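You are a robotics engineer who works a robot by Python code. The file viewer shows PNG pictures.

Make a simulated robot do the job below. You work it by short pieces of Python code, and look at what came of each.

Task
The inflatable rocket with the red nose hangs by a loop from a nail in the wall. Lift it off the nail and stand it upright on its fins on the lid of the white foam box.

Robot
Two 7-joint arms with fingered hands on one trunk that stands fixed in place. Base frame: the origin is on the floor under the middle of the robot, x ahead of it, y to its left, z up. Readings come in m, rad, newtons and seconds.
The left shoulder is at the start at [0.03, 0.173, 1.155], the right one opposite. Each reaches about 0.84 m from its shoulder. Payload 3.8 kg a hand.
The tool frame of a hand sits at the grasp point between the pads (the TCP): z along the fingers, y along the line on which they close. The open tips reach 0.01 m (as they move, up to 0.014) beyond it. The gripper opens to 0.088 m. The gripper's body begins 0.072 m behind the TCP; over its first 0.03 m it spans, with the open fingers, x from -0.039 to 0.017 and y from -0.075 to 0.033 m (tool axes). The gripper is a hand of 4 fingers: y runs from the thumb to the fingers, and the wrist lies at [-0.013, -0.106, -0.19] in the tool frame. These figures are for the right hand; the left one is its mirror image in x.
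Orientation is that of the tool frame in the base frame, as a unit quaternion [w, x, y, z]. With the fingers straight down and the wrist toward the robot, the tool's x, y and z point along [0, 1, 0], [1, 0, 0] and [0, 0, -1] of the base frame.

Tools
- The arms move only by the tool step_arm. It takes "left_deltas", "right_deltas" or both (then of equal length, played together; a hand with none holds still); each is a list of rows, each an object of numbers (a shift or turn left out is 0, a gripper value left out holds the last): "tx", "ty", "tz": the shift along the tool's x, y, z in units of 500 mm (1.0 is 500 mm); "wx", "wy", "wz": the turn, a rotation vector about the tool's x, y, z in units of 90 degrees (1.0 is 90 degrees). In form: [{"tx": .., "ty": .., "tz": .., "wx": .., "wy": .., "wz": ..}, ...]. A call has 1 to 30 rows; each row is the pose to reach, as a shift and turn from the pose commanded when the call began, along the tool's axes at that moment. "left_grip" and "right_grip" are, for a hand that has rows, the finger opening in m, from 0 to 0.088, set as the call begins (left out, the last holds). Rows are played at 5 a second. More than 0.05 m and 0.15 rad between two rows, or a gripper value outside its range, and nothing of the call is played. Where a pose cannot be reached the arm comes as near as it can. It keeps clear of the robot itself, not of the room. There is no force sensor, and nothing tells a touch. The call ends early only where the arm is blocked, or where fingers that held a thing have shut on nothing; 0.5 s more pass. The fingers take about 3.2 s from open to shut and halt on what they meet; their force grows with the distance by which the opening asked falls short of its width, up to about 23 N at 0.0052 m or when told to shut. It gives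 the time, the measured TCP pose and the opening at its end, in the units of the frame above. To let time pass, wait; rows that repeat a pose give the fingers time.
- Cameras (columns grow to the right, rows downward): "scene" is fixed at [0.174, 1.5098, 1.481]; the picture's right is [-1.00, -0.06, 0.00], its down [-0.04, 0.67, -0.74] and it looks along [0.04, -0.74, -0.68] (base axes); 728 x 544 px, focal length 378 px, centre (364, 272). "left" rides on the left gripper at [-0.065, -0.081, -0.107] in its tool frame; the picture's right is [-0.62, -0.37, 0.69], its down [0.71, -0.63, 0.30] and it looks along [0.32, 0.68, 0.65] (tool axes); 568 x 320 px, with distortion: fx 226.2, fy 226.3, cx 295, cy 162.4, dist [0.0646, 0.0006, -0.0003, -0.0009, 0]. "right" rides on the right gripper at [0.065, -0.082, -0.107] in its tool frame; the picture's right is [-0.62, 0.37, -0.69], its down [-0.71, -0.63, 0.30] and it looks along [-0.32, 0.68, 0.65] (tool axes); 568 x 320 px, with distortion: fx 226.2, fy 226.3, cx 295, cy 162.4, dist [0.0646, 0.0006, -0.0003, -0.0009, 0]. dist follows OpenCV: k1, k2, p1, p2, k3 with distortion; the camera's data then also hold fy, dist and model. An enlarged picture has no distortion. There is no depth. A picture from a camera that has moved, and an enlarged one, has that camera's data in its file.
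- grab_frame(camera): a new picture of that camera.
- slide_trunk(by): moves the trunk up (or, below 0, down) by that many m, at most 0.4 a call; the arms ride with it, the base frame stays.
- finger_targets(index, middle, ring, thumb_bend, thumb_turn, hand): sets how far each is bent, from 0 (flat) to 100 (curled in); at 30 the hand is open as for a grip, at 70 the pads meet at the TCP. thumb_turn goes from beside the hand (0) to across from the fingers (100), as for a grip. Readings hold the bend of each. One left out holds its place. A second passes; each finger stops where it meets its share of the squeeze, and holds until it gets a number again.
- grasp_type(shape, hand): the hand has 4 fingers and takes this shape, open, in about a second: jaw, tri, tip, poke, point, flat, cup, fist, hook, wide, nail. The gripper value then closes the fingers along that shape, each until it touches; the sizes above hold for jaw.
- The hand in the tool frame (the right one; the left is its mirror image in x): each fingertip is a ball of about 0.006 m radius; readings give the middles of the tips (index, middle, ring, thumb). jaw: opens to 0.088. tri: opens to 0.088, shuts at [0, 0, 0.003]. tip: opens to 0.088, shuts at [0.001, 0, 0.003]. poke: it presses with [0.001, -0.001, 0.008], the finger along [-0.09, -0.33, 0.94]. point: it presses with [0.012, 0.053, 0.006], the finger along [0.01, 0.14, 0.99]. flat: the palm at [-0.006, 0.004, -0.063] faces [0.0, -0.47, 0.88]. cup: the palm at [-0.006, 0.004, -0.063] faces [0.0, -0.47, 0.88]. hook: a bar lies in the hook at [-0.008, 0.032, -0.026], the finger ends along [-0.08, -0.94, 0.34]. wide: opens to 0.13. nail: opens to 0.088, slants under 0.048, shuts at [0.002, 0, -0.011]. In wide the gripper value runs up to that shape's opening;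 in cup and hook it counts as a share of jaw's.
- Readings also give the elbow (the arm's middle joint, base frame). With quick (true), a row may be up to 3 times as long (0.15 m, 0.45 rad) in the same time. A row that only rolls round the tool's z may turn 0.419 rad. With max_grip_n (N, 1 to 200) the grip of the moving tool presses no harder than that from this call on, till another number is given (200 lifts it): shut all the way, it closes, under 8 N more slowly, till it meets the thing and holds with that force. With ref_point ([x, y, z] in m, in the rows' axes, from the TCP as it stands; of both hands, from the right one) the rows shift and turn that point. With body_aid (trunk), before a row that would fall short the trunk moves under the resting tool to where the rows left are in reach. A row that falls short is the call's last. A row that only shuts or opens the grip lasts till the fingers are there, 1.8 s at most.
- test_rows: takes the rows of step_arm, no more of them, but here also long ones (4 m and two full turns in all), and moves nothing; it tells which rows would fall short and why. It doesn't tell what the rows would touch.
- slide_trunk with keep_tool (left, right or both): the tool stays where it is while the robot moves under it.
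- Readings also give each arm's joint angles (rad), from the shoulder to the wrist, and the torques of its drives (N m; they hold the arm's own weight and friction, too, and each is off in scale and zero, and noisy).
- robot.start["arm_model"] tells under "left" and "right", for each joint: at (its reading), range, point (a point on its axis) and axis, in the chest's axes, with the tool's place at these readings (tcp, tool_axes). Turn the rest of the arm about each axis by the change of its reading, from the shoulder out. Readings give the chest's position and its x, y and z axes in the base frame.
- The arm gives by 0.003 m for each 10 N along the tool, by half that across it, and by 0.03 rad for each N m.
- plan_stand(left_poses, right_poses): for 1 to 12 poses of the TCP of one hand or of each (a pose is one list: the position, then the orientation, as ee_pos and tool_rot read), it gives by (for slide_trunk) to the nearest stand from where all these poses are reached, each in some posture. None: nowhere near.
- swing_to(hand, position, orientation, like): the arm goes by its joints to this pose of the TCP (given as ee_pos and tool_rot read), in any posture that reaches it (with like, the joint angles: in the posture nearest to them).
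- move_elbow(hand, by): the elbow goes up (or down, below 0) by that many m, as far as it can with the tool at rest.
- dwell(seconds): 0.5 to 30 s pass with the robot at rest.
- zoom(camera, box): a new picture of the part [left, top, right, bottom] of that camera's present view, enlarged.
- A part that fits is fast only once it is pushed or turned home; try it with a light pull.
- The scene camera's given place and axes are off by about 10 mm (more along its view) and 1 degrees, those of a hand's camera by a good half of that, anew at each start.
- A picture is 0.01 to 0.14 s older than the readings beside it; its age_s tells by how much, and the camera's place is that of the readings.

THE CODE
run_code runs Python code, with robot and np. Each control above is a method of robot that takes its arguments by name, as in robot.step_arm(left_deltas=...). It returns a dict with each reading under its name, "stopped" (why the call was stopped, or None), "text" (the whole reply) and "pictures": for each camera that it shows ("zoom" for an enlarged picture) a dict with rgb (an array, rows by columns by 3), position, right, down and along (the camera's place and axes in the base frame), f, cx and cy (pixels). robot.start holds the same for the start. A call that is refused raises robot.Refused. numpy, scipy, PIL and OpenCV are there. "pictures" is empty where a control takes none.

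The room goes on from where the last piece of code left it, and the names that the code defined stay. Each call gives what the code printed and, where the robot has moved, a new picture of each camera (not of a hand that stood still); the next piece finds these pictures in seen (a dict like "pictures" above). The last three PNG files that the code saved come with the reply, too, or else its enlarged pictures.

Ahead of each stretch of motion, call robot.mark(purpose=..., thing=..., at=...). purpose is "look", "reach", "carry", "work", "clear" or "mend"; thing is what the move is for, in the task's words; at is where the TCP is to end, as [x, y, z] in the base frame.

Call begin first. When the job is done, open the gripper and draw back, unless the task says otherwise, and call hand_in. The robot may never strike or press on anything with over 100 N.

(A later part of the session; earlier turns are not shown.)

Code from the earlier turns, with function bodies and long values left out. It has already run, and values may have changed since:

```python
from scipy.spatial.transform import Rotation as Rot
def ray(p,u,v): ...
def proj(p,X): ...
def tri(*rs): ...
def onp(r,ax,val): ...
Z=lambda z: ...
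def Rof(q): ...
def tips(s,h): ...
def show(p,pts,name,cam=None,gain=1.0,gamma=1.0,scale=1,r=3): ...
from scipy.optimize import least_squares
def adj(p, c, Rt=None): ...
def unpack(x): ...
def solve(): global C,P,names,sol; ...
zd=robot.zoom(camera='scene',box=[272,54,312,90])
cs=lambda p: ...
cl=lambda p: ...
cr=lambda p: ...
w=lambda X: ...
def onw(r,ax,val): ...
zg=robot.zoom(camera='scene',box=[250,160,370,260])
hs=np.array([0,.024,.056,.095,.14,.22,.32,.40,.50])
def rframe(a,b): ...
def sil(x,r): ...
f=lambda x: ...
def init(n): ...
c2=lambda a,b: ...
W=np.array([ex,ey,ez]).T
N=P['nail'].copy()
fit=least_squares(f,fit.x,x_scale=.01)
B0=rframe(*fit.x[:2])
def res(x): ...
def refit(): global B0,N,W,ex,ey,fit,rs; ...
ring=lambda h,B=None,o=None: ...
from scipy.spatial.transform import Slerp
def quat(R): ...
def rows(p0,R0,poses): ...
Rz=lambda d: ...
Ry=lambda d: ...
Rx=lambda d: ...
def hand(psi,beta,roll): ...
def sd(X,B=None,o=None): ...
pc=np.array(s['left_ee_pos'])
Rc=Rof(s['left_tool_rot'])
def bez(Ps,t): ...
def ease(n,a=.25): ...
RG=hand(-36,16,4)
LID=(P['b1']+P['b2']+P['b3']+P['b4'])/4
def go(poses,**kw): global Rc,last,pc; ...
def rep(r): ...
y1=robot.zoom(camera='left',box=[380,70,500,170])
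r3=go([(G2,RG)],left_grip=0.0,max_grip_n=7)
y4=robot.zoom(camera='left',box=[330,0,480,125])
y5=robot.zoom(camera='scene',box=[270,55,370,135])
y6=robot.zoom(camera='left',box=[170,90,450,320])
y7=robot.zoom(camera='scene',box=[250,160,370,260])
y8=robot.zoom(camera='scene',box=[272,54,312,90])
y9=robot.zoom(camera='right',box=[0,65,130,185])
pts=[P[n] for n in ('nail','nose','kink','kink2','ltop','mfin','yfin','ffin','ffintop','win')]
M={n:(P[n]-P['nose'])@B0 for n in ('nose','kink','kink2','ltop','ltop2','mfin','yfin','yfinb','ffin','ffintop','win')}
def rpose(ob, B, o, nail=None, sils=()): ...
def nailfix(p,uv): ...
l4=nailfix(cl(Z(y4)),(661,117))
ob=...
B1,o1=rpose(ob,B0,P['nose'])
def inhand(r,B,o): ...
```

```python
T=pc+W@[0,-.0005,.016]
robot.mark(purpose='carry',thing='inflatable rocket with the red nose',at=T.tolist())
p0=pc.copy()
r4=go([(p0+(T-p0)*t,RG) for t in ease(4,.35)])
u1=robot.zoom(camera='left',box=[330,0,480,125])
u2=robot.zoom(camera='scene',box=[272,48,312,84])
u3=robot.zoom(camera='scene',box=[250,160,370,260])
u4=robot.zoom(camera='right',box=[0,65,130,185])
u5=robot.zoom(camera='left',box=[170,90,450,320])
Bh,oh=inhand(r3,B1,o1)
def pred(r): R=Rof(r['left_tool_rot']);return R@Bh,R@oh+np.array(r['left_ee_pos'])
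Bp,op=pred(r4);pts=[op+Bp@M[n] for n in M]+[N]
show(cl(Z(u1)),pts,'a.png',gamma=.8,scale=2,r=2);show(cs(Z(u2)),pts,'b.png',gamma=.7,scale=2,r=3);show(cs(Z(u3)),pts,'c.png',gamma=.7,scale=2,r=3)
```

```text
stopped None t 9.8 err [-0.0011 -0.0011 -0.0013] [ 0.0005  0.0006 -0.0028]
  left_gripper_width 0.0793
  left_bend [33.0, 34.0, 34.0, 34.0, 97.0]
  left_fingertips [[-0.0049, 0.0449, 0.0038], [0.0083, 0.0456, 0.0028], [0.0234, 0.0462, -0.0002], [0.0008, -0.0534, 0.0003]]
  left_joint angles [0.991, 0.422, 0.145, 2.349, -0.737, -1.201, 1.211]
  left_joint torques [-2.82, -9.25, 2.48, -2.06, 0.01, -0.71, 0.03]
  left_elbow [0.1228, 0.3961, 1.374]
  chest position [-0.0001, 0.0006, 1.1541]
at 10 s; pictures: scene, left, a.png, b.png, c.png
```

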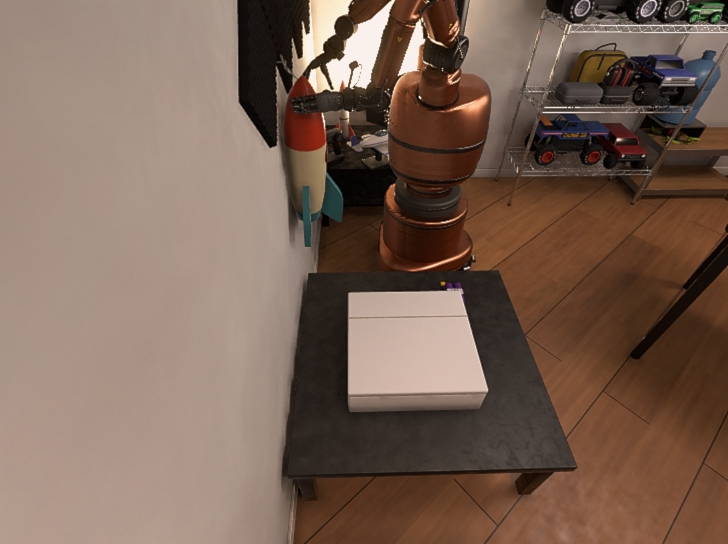

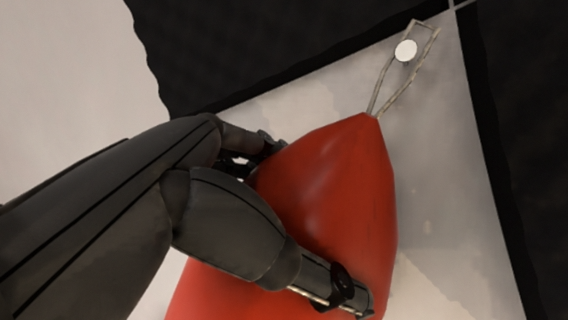

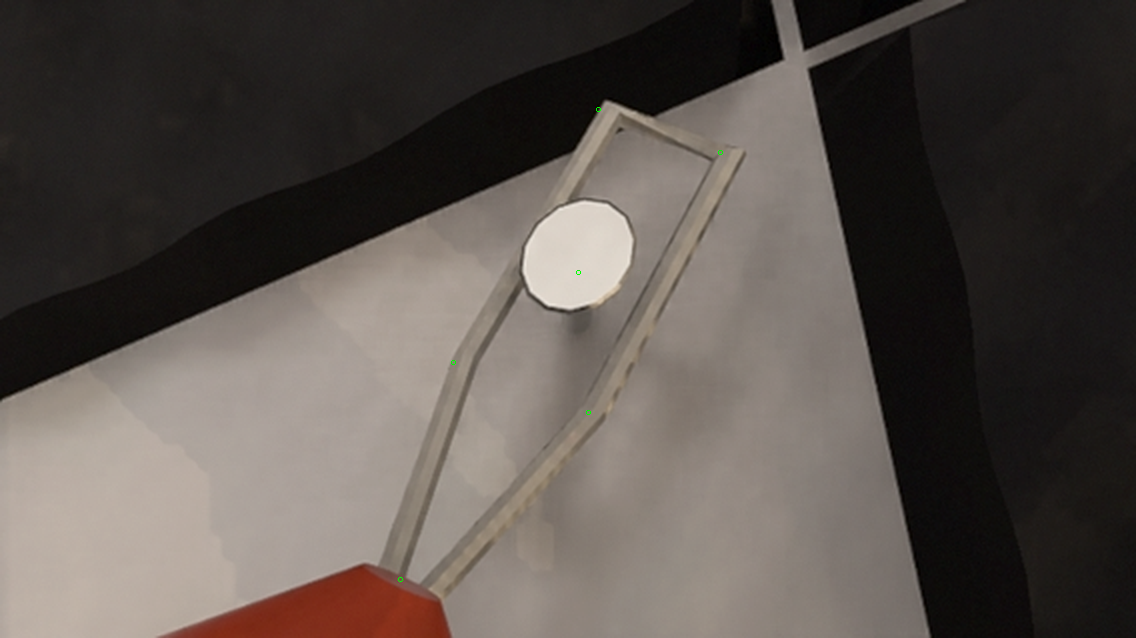

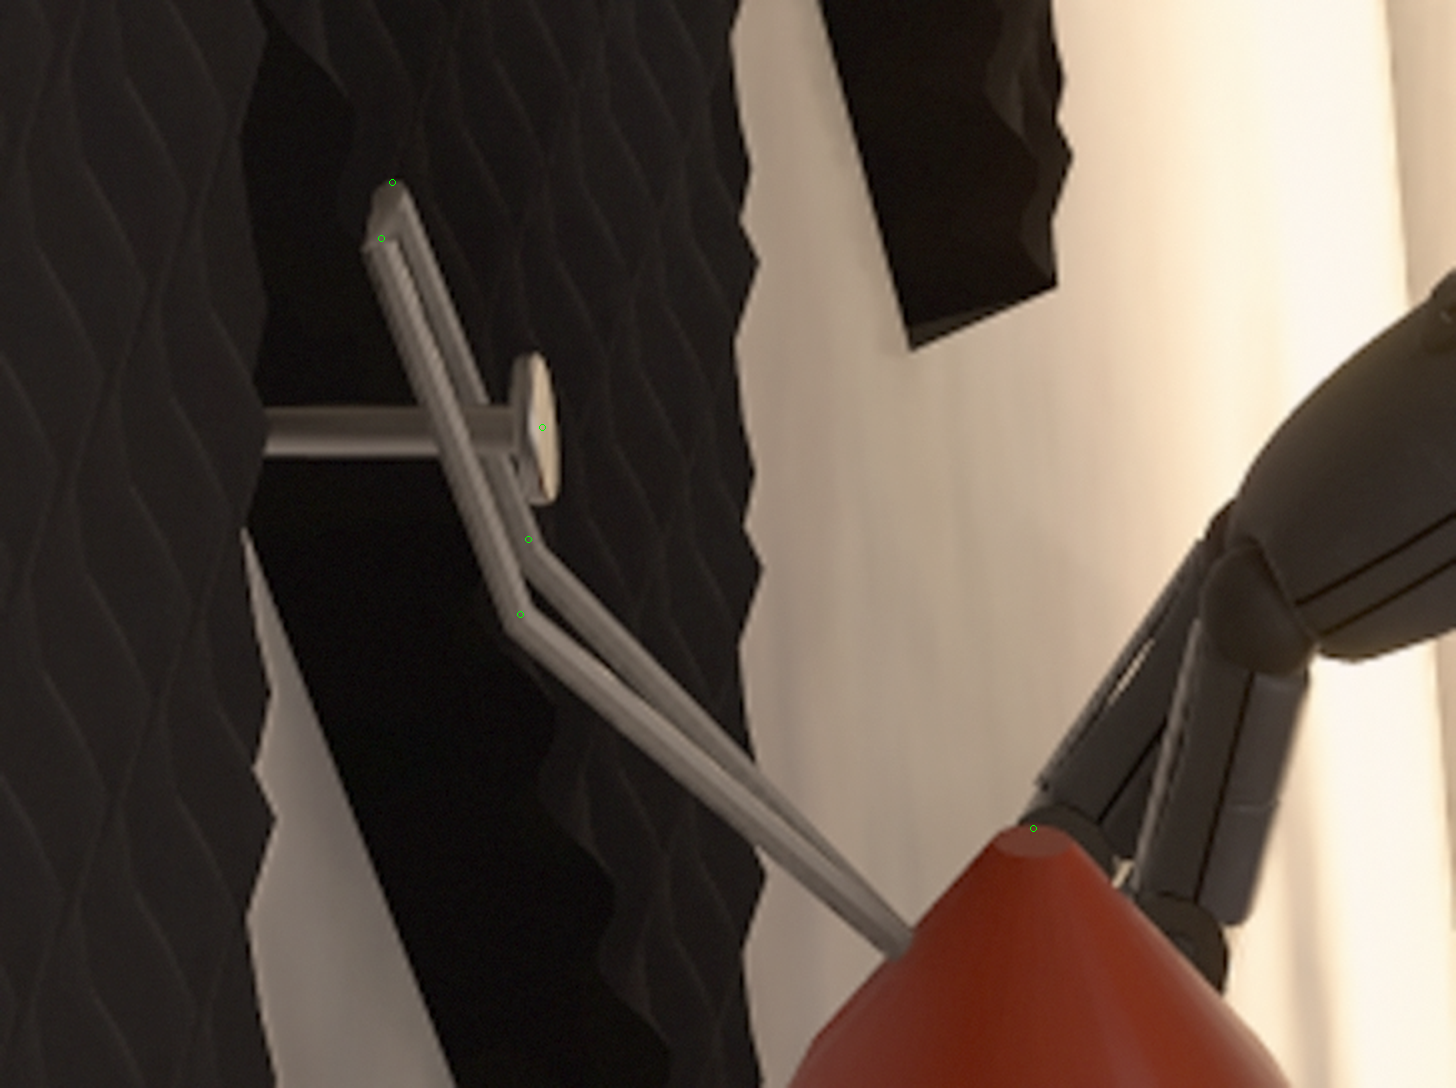

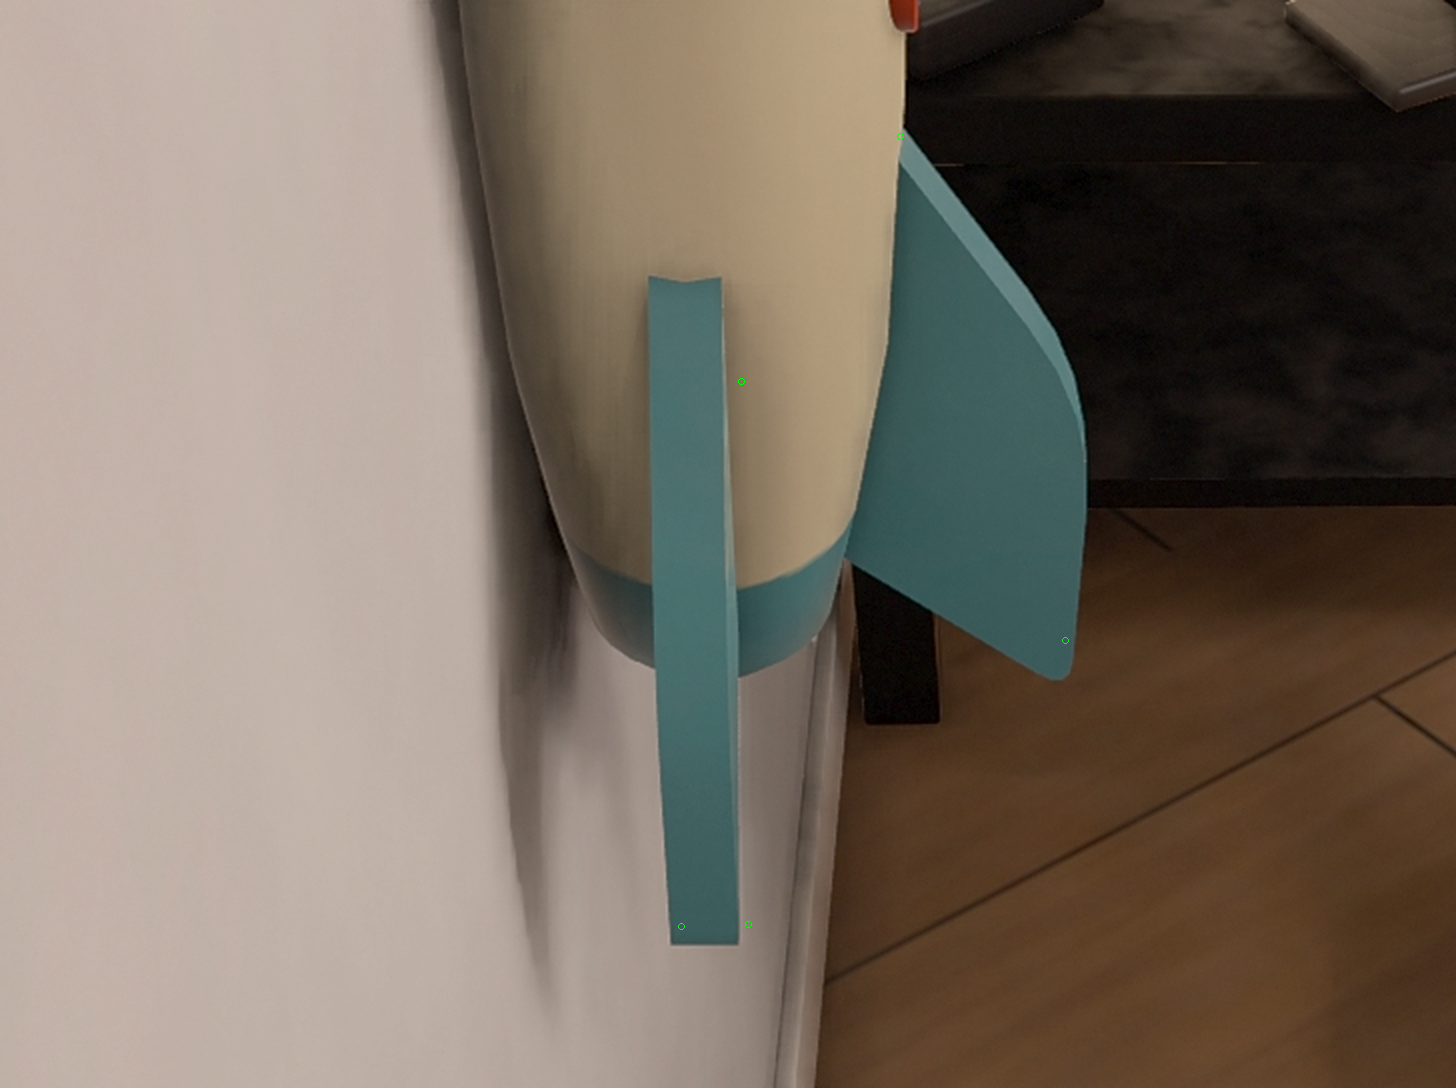

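```python
def lowtip(p):
    a=p['rgb'].astype(int);m=(a[...,1]>a[...,0]+15)&(a[...,2]>a[...,0]+15);v,u=np.nonzero(m);k=v>=v.max()-0
    return (u[k].mean()*2+1,v.max()*2+2)
print(lowtip(Z(y9)),lowtip(Z(u4)))
l=nailfix(cl(Z(u1)),(578,254))
ob=[('nose',l,(404,582),1.5),('kink',l,(599,413),1.5),('kink2',l,(463,361),1.5),('ltop2',l,(610,111),1.5),('ltop',l,(733,156),1.5),
('nose',cs(Z(u2)),(1034,841),2),('kink2',cs(Z(u2)),(519,622),2),('ltop',cs(Z(u2)),(393,191),3),('ltop2',cs(Z(u2)),(380,245),3),
('yfin',cs(Z(u3)),(739,944),2),('yfinb',cs(Z(u3)),(671,944),2),('ffin',cs(Z(u3)),(1068,671),3),('mfin',cr(Z(u4)),lowtip(Z(u4)),3)]
B2,o2=rpose(ob,Bp,op)
for n in M: print(n,w(o2+B2@M[n]))
print('tips in rocket',((tips(r4,'left')-o2)@B2).round(4),sd(tips(r4,'left'),B2,o2).round(4))
for uv,x in [((599,413),.0055),((463,361),.005),((610,111),.0127),((733,156),.013)]: print(onw(ray(l,uv[0]/2,uv[1]/2),0,x))
print('cam',w(l['position']))
print('head',onw(ray(l,521/2,262/2),0,0),onw(ray(l,635/2,245/2),0,0))
show(cl(Z(u5)),[],'a.png',gamma=.7,scale=2,r=2)
```

```text
(np.float64(428.0), np.int64(582)) (np.float64(399.0), np.int64(560))
cam shift [ 0.0005 -0.001  -0.0015]
res [-1.  -1.1 -1.1  0.8 -0.3  0.6  1.3 -0.1  0.7  0.3 -0.5 -0.1  0.  -0.3
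  0.3  0.1  0.4 -0.3  0.6 -0.   0.6  0.4 -0.6 -0.8  1.  -0.4]
sd [0.0002 0.0002 0.0001 0.0021 0.0013 0.0048]
rot in wall frame xyz [-2.74 -3.26  4.31]
nose [-0.0394 -0.0053 -0.036 ]
kink [ 0.0043 -0.0107 -0.0133]
kink2 [ 0.0034  0.0056 -0.0143]
ltop [ 0.0119 -0.0083  0.0167]
ltop2 [0.0112 0.006  0.0164]
mfin [-0.0083 -0.1755 -0.5497]
yfin [-0.0284  0.1206 -0.5564]
yfinb [-0.0068  0.1222 -0.5553]
ffin [-0.1304 -0.0292 -0.559 ]
ffintop [-0.0861 -0.0118 -0.3468]
win [-0.0951 -0.0194 -0.2754]
tips in rocket [[ 0.0309  0.0367 -0.0528]
 [ 0.0286  0.0413 -0.065 ]
 [ 0.0245  0.0475 -0.0785]
 [-0.0361 -0.0341 -0.0676]] [ 0.004   0.0015 -0.0005  0.001 ]
[ 0.0055 -0.0109 -0.0128]
[ 0.005   0.0058 -0.0139]
[0.0127 0.0065 0.0166]
[ 0.013 -0.008  0.017]
cam [-0.1557 -0.0163 -0.0277]
head [ 0.      0.005  -0.0029] [ 0.     -0.0048  0.0029]
at 10 s; pictures: a.png
```

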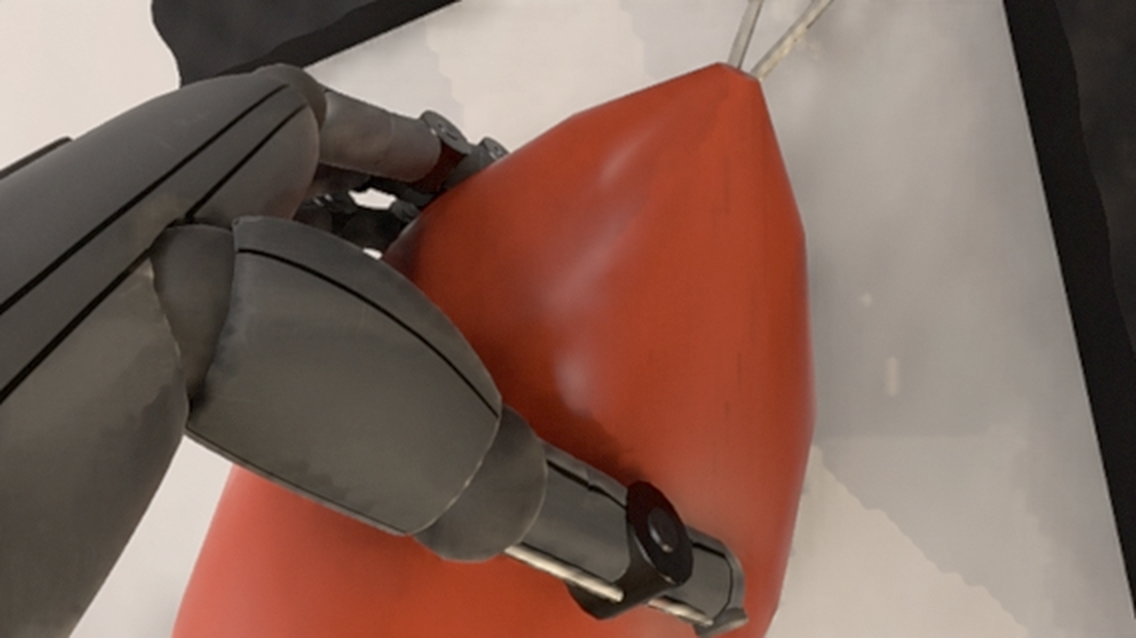

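```python
T=pc+W@[-.0025,.002,.003]
robot.mark(purpose='carry',thing='inflatable rocket with the red nose',at=T.tolist())
p0=pc.copy()
r5=go([(p0+(T-p0)*t,RG) for t in (.5,1)])
u1=robot.zoom(camera='left',box=[330,0,480,125])
u2=robot.zoom(camera='scene',box=[272,48,312,84])
Bh,oh=inhand(r4,B2,o2)
Bp,op=pred(r5);pts=[op+Bp@M[n] for n in M]+[N]
show(cl(Z(u1)),pts,'a.png',gamma=.8,scale=2,r=2);show(cs(Z(u2)),pts,'b.png',gamma=.7,scale=2,r=3)
```

```text
stopped None t 10.6 err [-0.0004  0.0002 -0.0006] [ 0.0022  0.0019 -0.0045]
  left_gripper_width 0.0793
  left_bend [33.0, 34.0, 34.0, 35.0, 97.0]
  left_fingertips [[-0.0046, 0.0461, 0.0037], [0.0083, 0.0456, 0.0028], [0.0234, 0.0462, -0.0002], [0.0002, -0.052, -0.0004]]
  left_joint angles [1.0, 0.407, 0.141, 2.353, -0.749, -1.197, 1.223]
  left_joint torques [-2.27, -9.13, 2.2, -2.54, -0.03, -0.68, 0.05]
  left_elbow [0.1226, 0.3934, 1.3734]
  chest position [0.0, 0.0005, 1.1541]
at 11 s; pictures: scene, left, a.png, b.png
```

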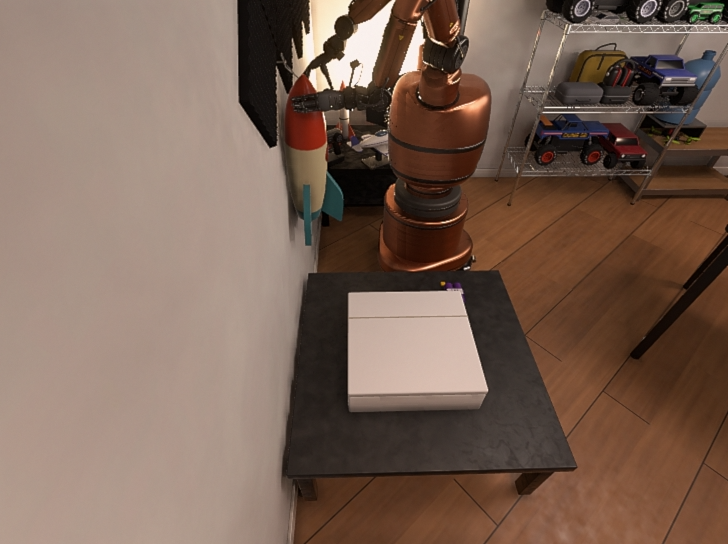

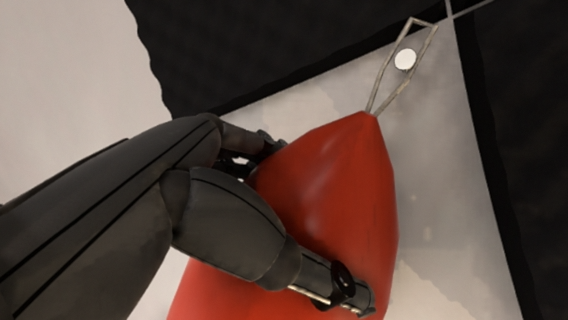

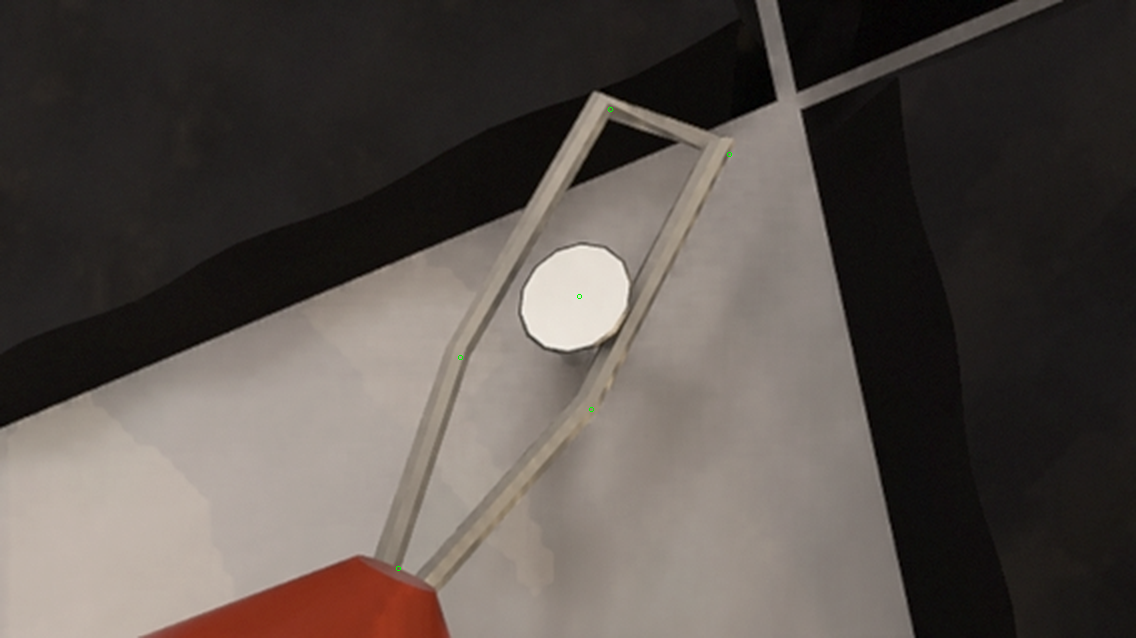

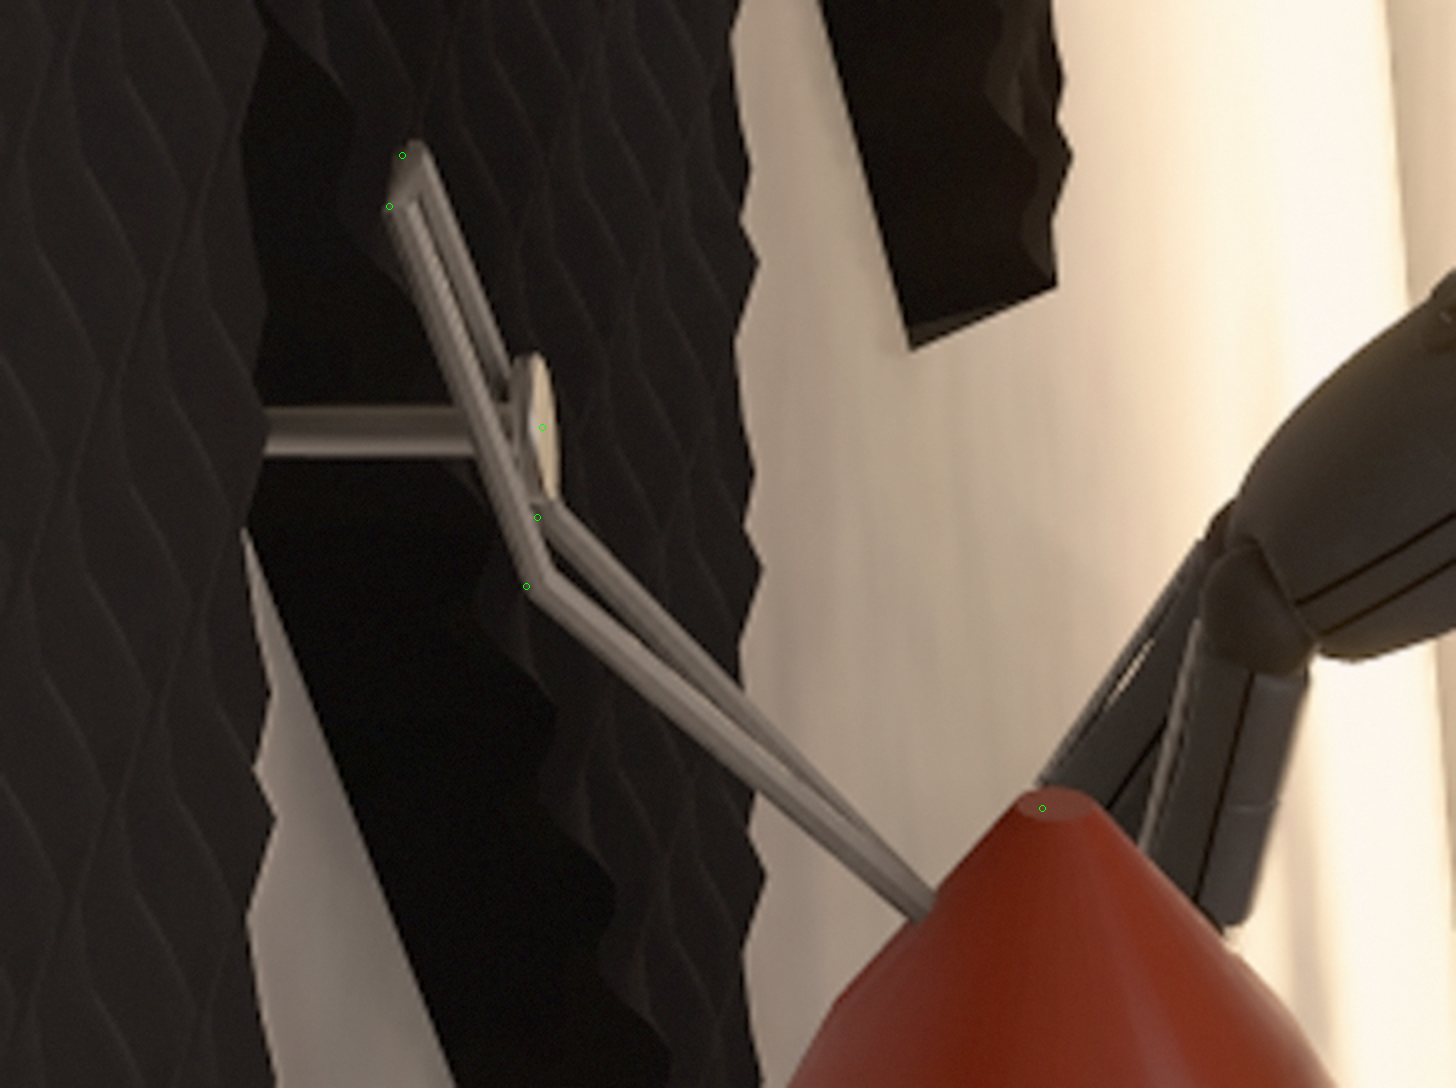

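```python
u1=robot.zoom(camera='left',box=[330,0,480,125])
u2=robot.zoom(camera='scene',box=[272,48,312,84])
show(cl(Z(u1)),pts,'a.png',gamma=.8,scale=2,r=2);show(cs(Z(u2)),pts,'b.png',gamma=.7,scale=2,r=3)
print(u1['text'])
```

```text
2.63 times; it has an f, cx and cy of its own
at 11 s; pictures: a.png, b.png
```

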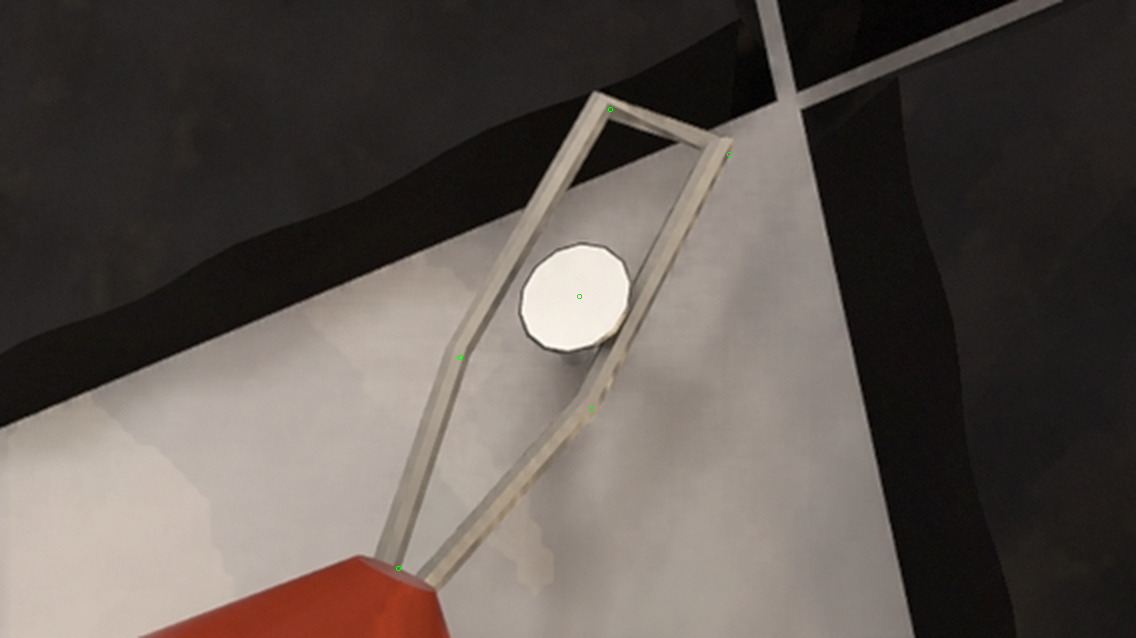

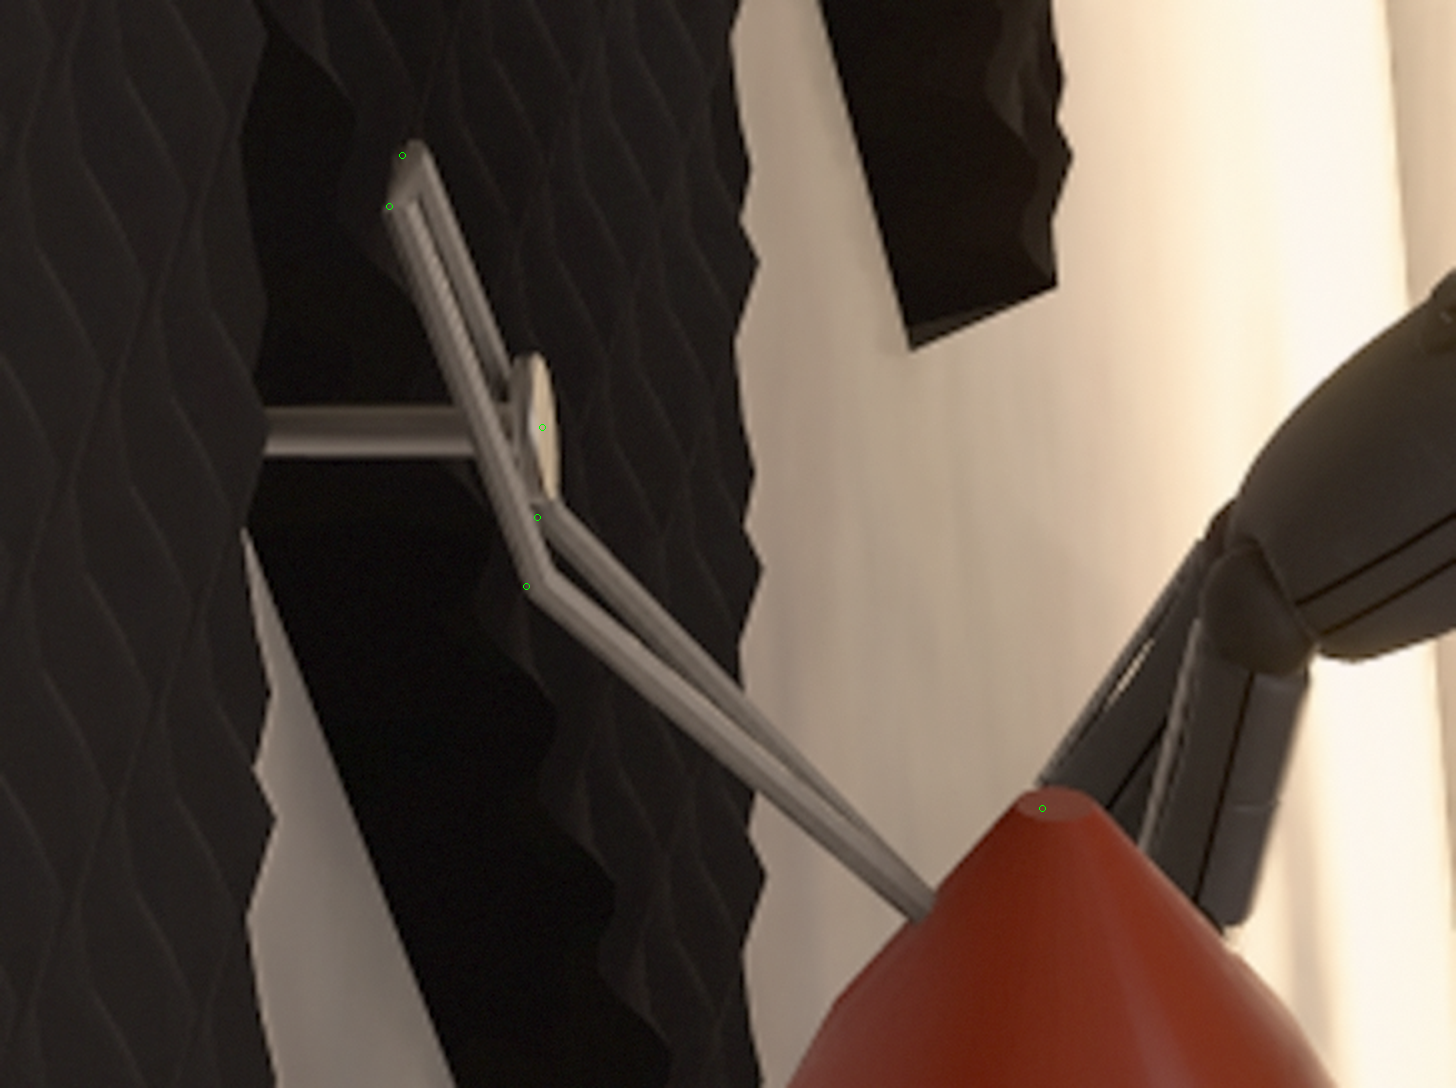

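```python
p0=pc.copy()
way=[[-.0015,-.001,0],[-.005,-.0012,0],[-.011,-.0012,0],[-.018,-.0012,0],[-.022,-.0012,0]]
robot.mark(purpose='carry',thing='inflatable rocket with the red nose',at=(p0+W@way[-1]).tolist())
r6=go([(p0+W@d,RG) for d in way])
u1=robot.zoom(camera='left',box=[330,0,480,125])
u2=robot.zoom(camera='scene',box=[277,48,317,84])
u3=robot.zoom(camera='scene',box=[250,160,370,260])
u4=robot.zoom(camera='right',box=[0,65,130,185])
Bp,op=pred(r6);pts=[op+Bp@M[n] for n in M]+[N]
show(cl(Z(u1)),pts,'a.png',gamma=.8,scale=2,r=2);show(cs(Z(u2)),pts,'b.png',gamma=.7,scale=2,r=3);show(cs(Z(u3)),pts,'c.png',gamma=.7,scale=2,r=3)
```

```text
stopped None t 11.9 err [-0.0001  0.0001 -0.001 ] [ 0.0054  0.0022 -0.0016]
  left_gripper_width 0.0853
  left_bend [34.0, 34.0, 34.0, 34.0, 97.0]
  left_fingertips [[-0.0053, 0.0442, 0.0043], [0.0092, 0.0452, 0.0022], [0.0239, 0.0451, 0.0005], [0.0, -0.0538, 0.0002]]
  left_joint angles [1.033, 0.384, 0.12, 2.41, -0.791, -1.239, 1.222]
  left_joint torques [-2.03, -8.35, 2.01, -2.13, -0.09, -0.77, 0.07]
  left_elbow [0.113, 0.3934, 1.3794]
  chest position [-0.0001, 0.0006, 1.1541]
at 12 s; pictures: scene, left, a.png, b.png, c.png
```

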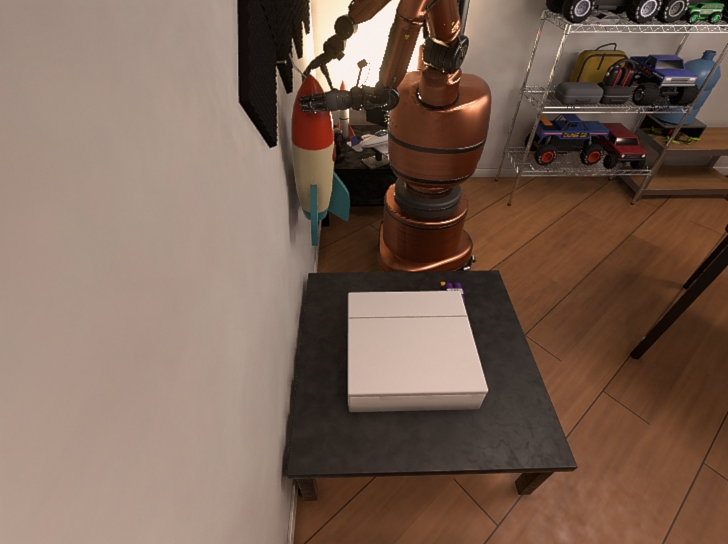

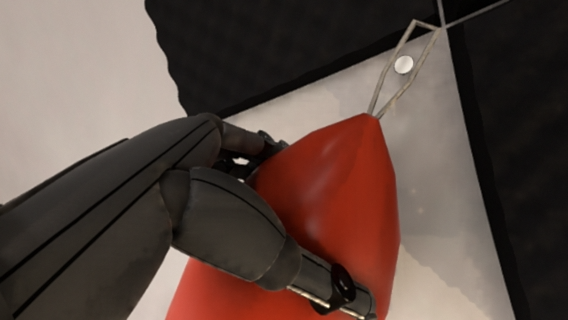

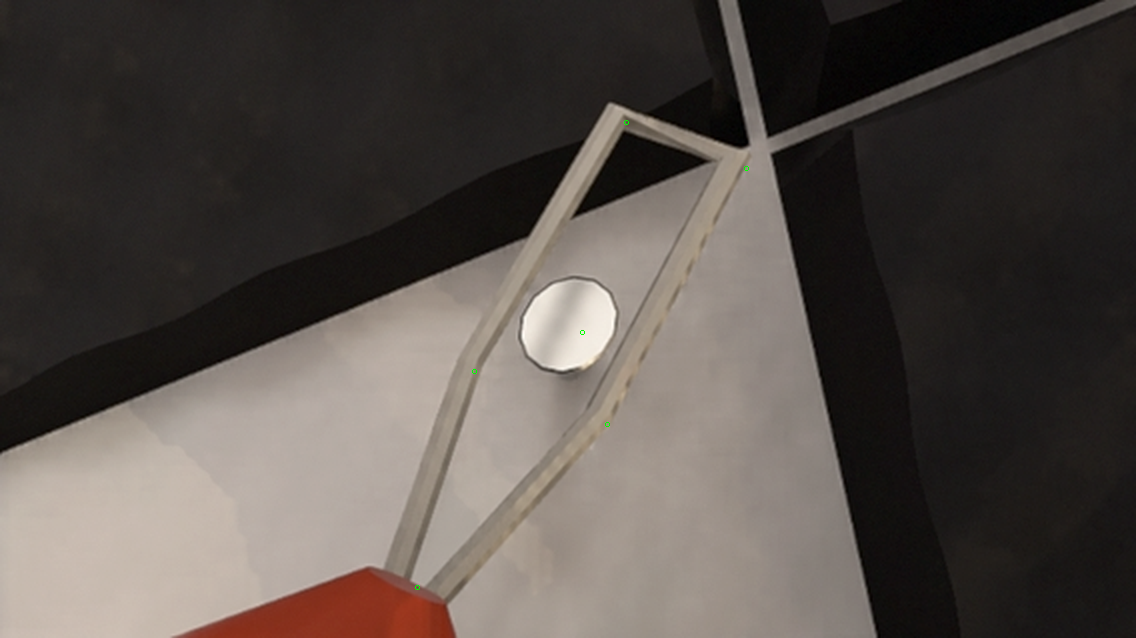

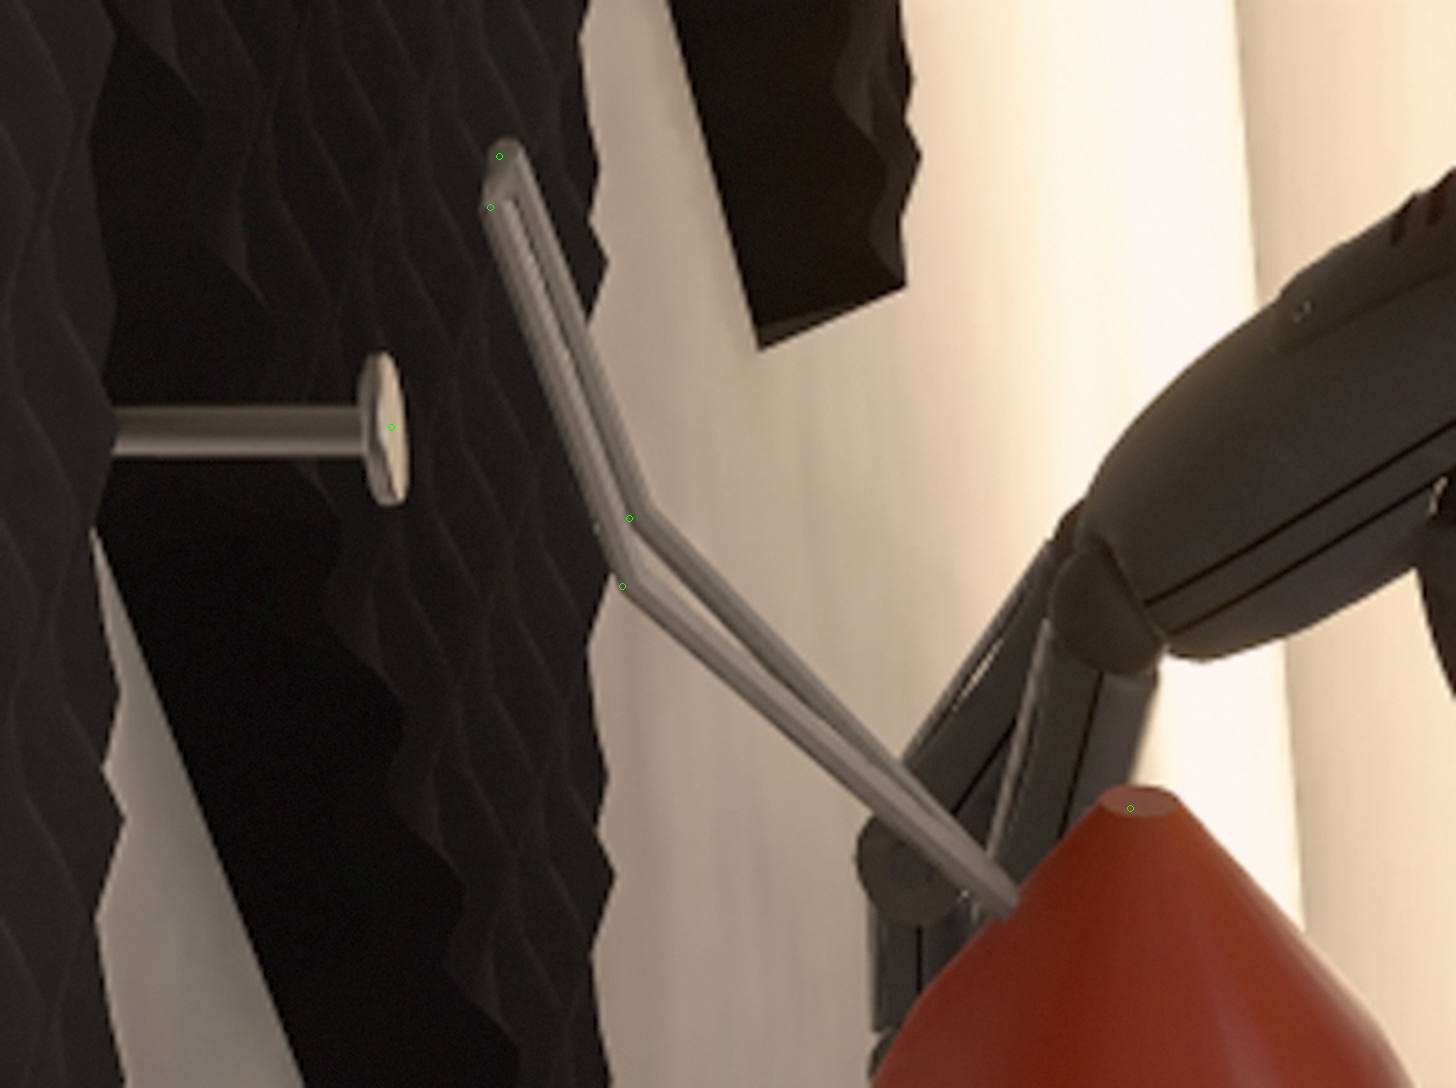

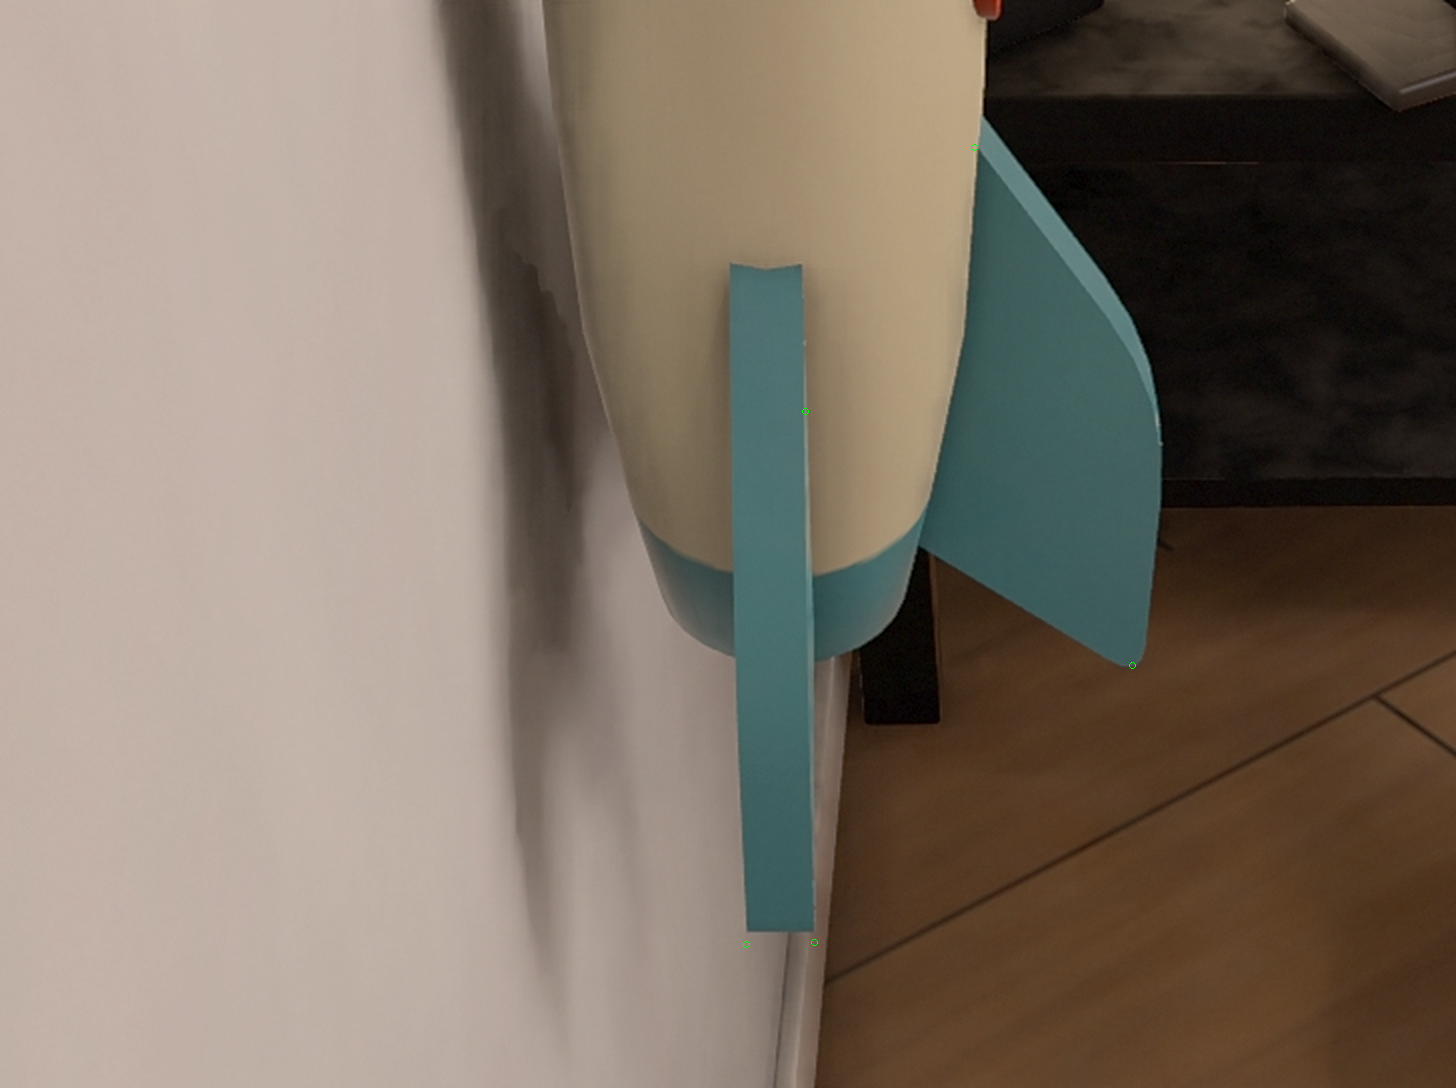

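```python
l=nailfix(cl(Z(u1)),(569,324))
ob=[('nose',l,(408,586),1.5),('kink',l,(598,416),1.5),('kink2',l,(467,365),1.5),('ltop2',l,(615,114),1.5),('ltop',l,(737,158),1.5),
('nose',cs(Z(u2)),(1141,802),2),('kink2',cs(Z(u2)),(628,582),2),('ltop',cs(Z(u2)),(506,150),3),('ltop2',cs(Z(u2)),(495,203),3),
('yfin',cs(Z(u3)),(813,931),2),('yfinb',cs(Z(u3)),(746,931),2),('ffin',cs(Z(u3)),(1139,658),3),('mfin',cr(Z(u4)),lowtip(Z(u4)),3)]
B3,o3=rpose(ob,Bp,op)
print('tips in rocket',((tips(r6,'left')-o3)@B3).round(4))
Bh,oh=inhand(r6,B3,o3)
# standing frame: the plane through the three fin tips
Ft=np.array([M['mfin'],M['yfin'],M['ffin']]);print(Ft.round(4))
print('ffin lowest',(W@onw(ray(cs(Z(zg)),522,386.5),1,w(P['ffintop'])[1])+N-P['nose'])@B0)
nrm=np.cross(Ft[1]-Ft[0],Ft[2]-Ft[0]);nrm/=np.linalg.norm(nrm);print('fin plane normal',nrm.round(4))
Bf=W@Rz(50)@Rx(-0.6)
SPOT=LID+W@[0,.04,0]
of=SPOT+[0,0,.025]-Bf@[0,0,-.518]
Rf=Bf@Bh.T;pf=of-Rf@oh;print(pf,Rf.round(3))
s2=Slerp([0,1],Rot.from_matrix([Rc,Rf]))
sm=lambda t:t*t*(3-2*t)
car=[(bez([pc,pc+W@[-.10,.12,0],pf+W@[.05,-.07,.10],pf],t),s2(sm(t)).as_matrix()) for t in ease(24,.3)]
print(max(np.linalg.norm(a[0]-b[0]) for a,b in zip(car,car[1:])))
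print([round(float(np.linalg.norm(p+R@[.013,-.106,-.19]-[.03,.173,1.155])),3) for p,R in car])
for p,R in car[::3]:
    F=np.array([p+R@(oh+Bh@M[n]) for n in ('mfin','yfinb','ffin','ltop')]);print('maxwallx',w(F)[:,0].max(),'minz',F[:,2].min().round(3),'dist trunk',np.hypot(F[:,0],F[:,1]).min().round(3))
print(robot.test_rows(left_deltas=rows(pc,Rc,car+[(pf-[0,0,.035],Rf),(pf-.1*Rf[:,2],Rf)]))['text'])
```

```text
cam shift [ 0.0004 -0.002  -0.0003]
res [-0.5 -2.4  0.9  0.4  0.1  0.2  0.7  0.2  0.5  0.5 -0.6  0.7  0.4  0.6
  0.4  0.6  0.4  0.5  0.6  0.5  0.5  0.8 -0.5 -0.4  1.3 -0.5]
sd [0.0002 0.0002 0.0001 0.0021 0.0013 0.0046]
rot in wall frame xyz [-3.01 -3.14  3.91]
tips in rocket [[ 0.0314  0.0374 -0.0522]
 [ 0.0283  0.0433 -0.0653]
 [ 0.0247  0.0482 -0.0788]
 [-0.0352 -0.0333 -0.0674]]
[[-0.011  -0.1473 -0.5215]
 [-0.0092  0.1494 -0.5141]
 [-0.1221  0.0077 -0.5171]]
ffin lowest [-0.11995618  0.01366074 -0.51747046]
fin plane normal [ 0.0052 -0.025   0.9997]
[0.05922744 0.78780339 0.9131008 ] [[-0.3   -0.277  0.913]
 [ 0.02   0.955  0.296]
 [-0.954  0.107 -0.281]]
0.03832766921290911
[0.29, 0.29, 0.291, 0.293, 0.296, 0.3, 0.306, 0.314, 0.324, 0.336, 0.349, 0.363, 0.379, 0.396, 0.414, 0.432, 0.451, 0.469, 0.484, 0.496, 0.506, 0.513, 0.517, 0.518]
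maxwallx -0.0134 minz 0.616 dist trunk 0.486
maxwallx -0.0326 minz 0.615 dist trunk 0.487
maxwallx -0.0784 minz 0.609 dist trunk 0.496
maxwallx -0.1324 minz 0.592 dist trunk 0.523
maxwallx -0.1734 minz 0.564 dist trunk 0.567
maxwallx -0.2133 minz 0.527 dist trunk 0.618
maxwallx -0.2456 minz 0.484 dist trunk 0.661
maxwallx -0.2605 minz 0.459 dist trunk 0.681
every row is in reach
left fingertips at the last pose, as now bent (base frame): [[-0.04, 0.8, 0.95], [-0.045, 0.801, 0.937], [-0.051, 0.801, 0.924], [-0.018, 0.706, 0.935]]
at 12 s; pictures: scene
```

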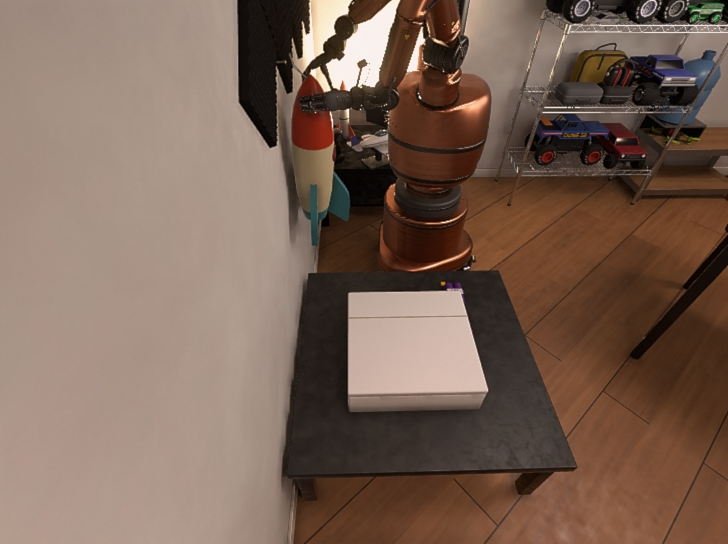

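```python
robot.mark(purpose='carry',thing='inflatable rocket with the red nose',at=(pf-[0,0,.025]).tolist())
r7=go(car)
```

```text
stopped None t 16.9 err [-0.0011 -0.0003  0.0002] [-0.0037  0.0025 -0.0012]
  left_gripper_width 0.0848
  left_bend [34.0, 35.0, 34.0, 33.0, 97.0]
  left_fingertips [[-0.0053, 0.0442, 0.0043], [0.0107, 0.0455, 0.0029], [0.0234, 0.0459, 0.0], [-0.0006, -0.0545, -0.0004]]
  left_joint angles [1.698, 0.981, -0.169, 1.419, -0.827, -1.274, 1.751]
  left_joint torques [1.56, -12.74, -1.25, -3.9, 0.31, -0.54, 0.04]
  left_elbow [-0.011, 0.4944, 1.1973]
  chest position [0.0008, 0.0004, 1.1549]
at 17 s; pictures: scene, left
```

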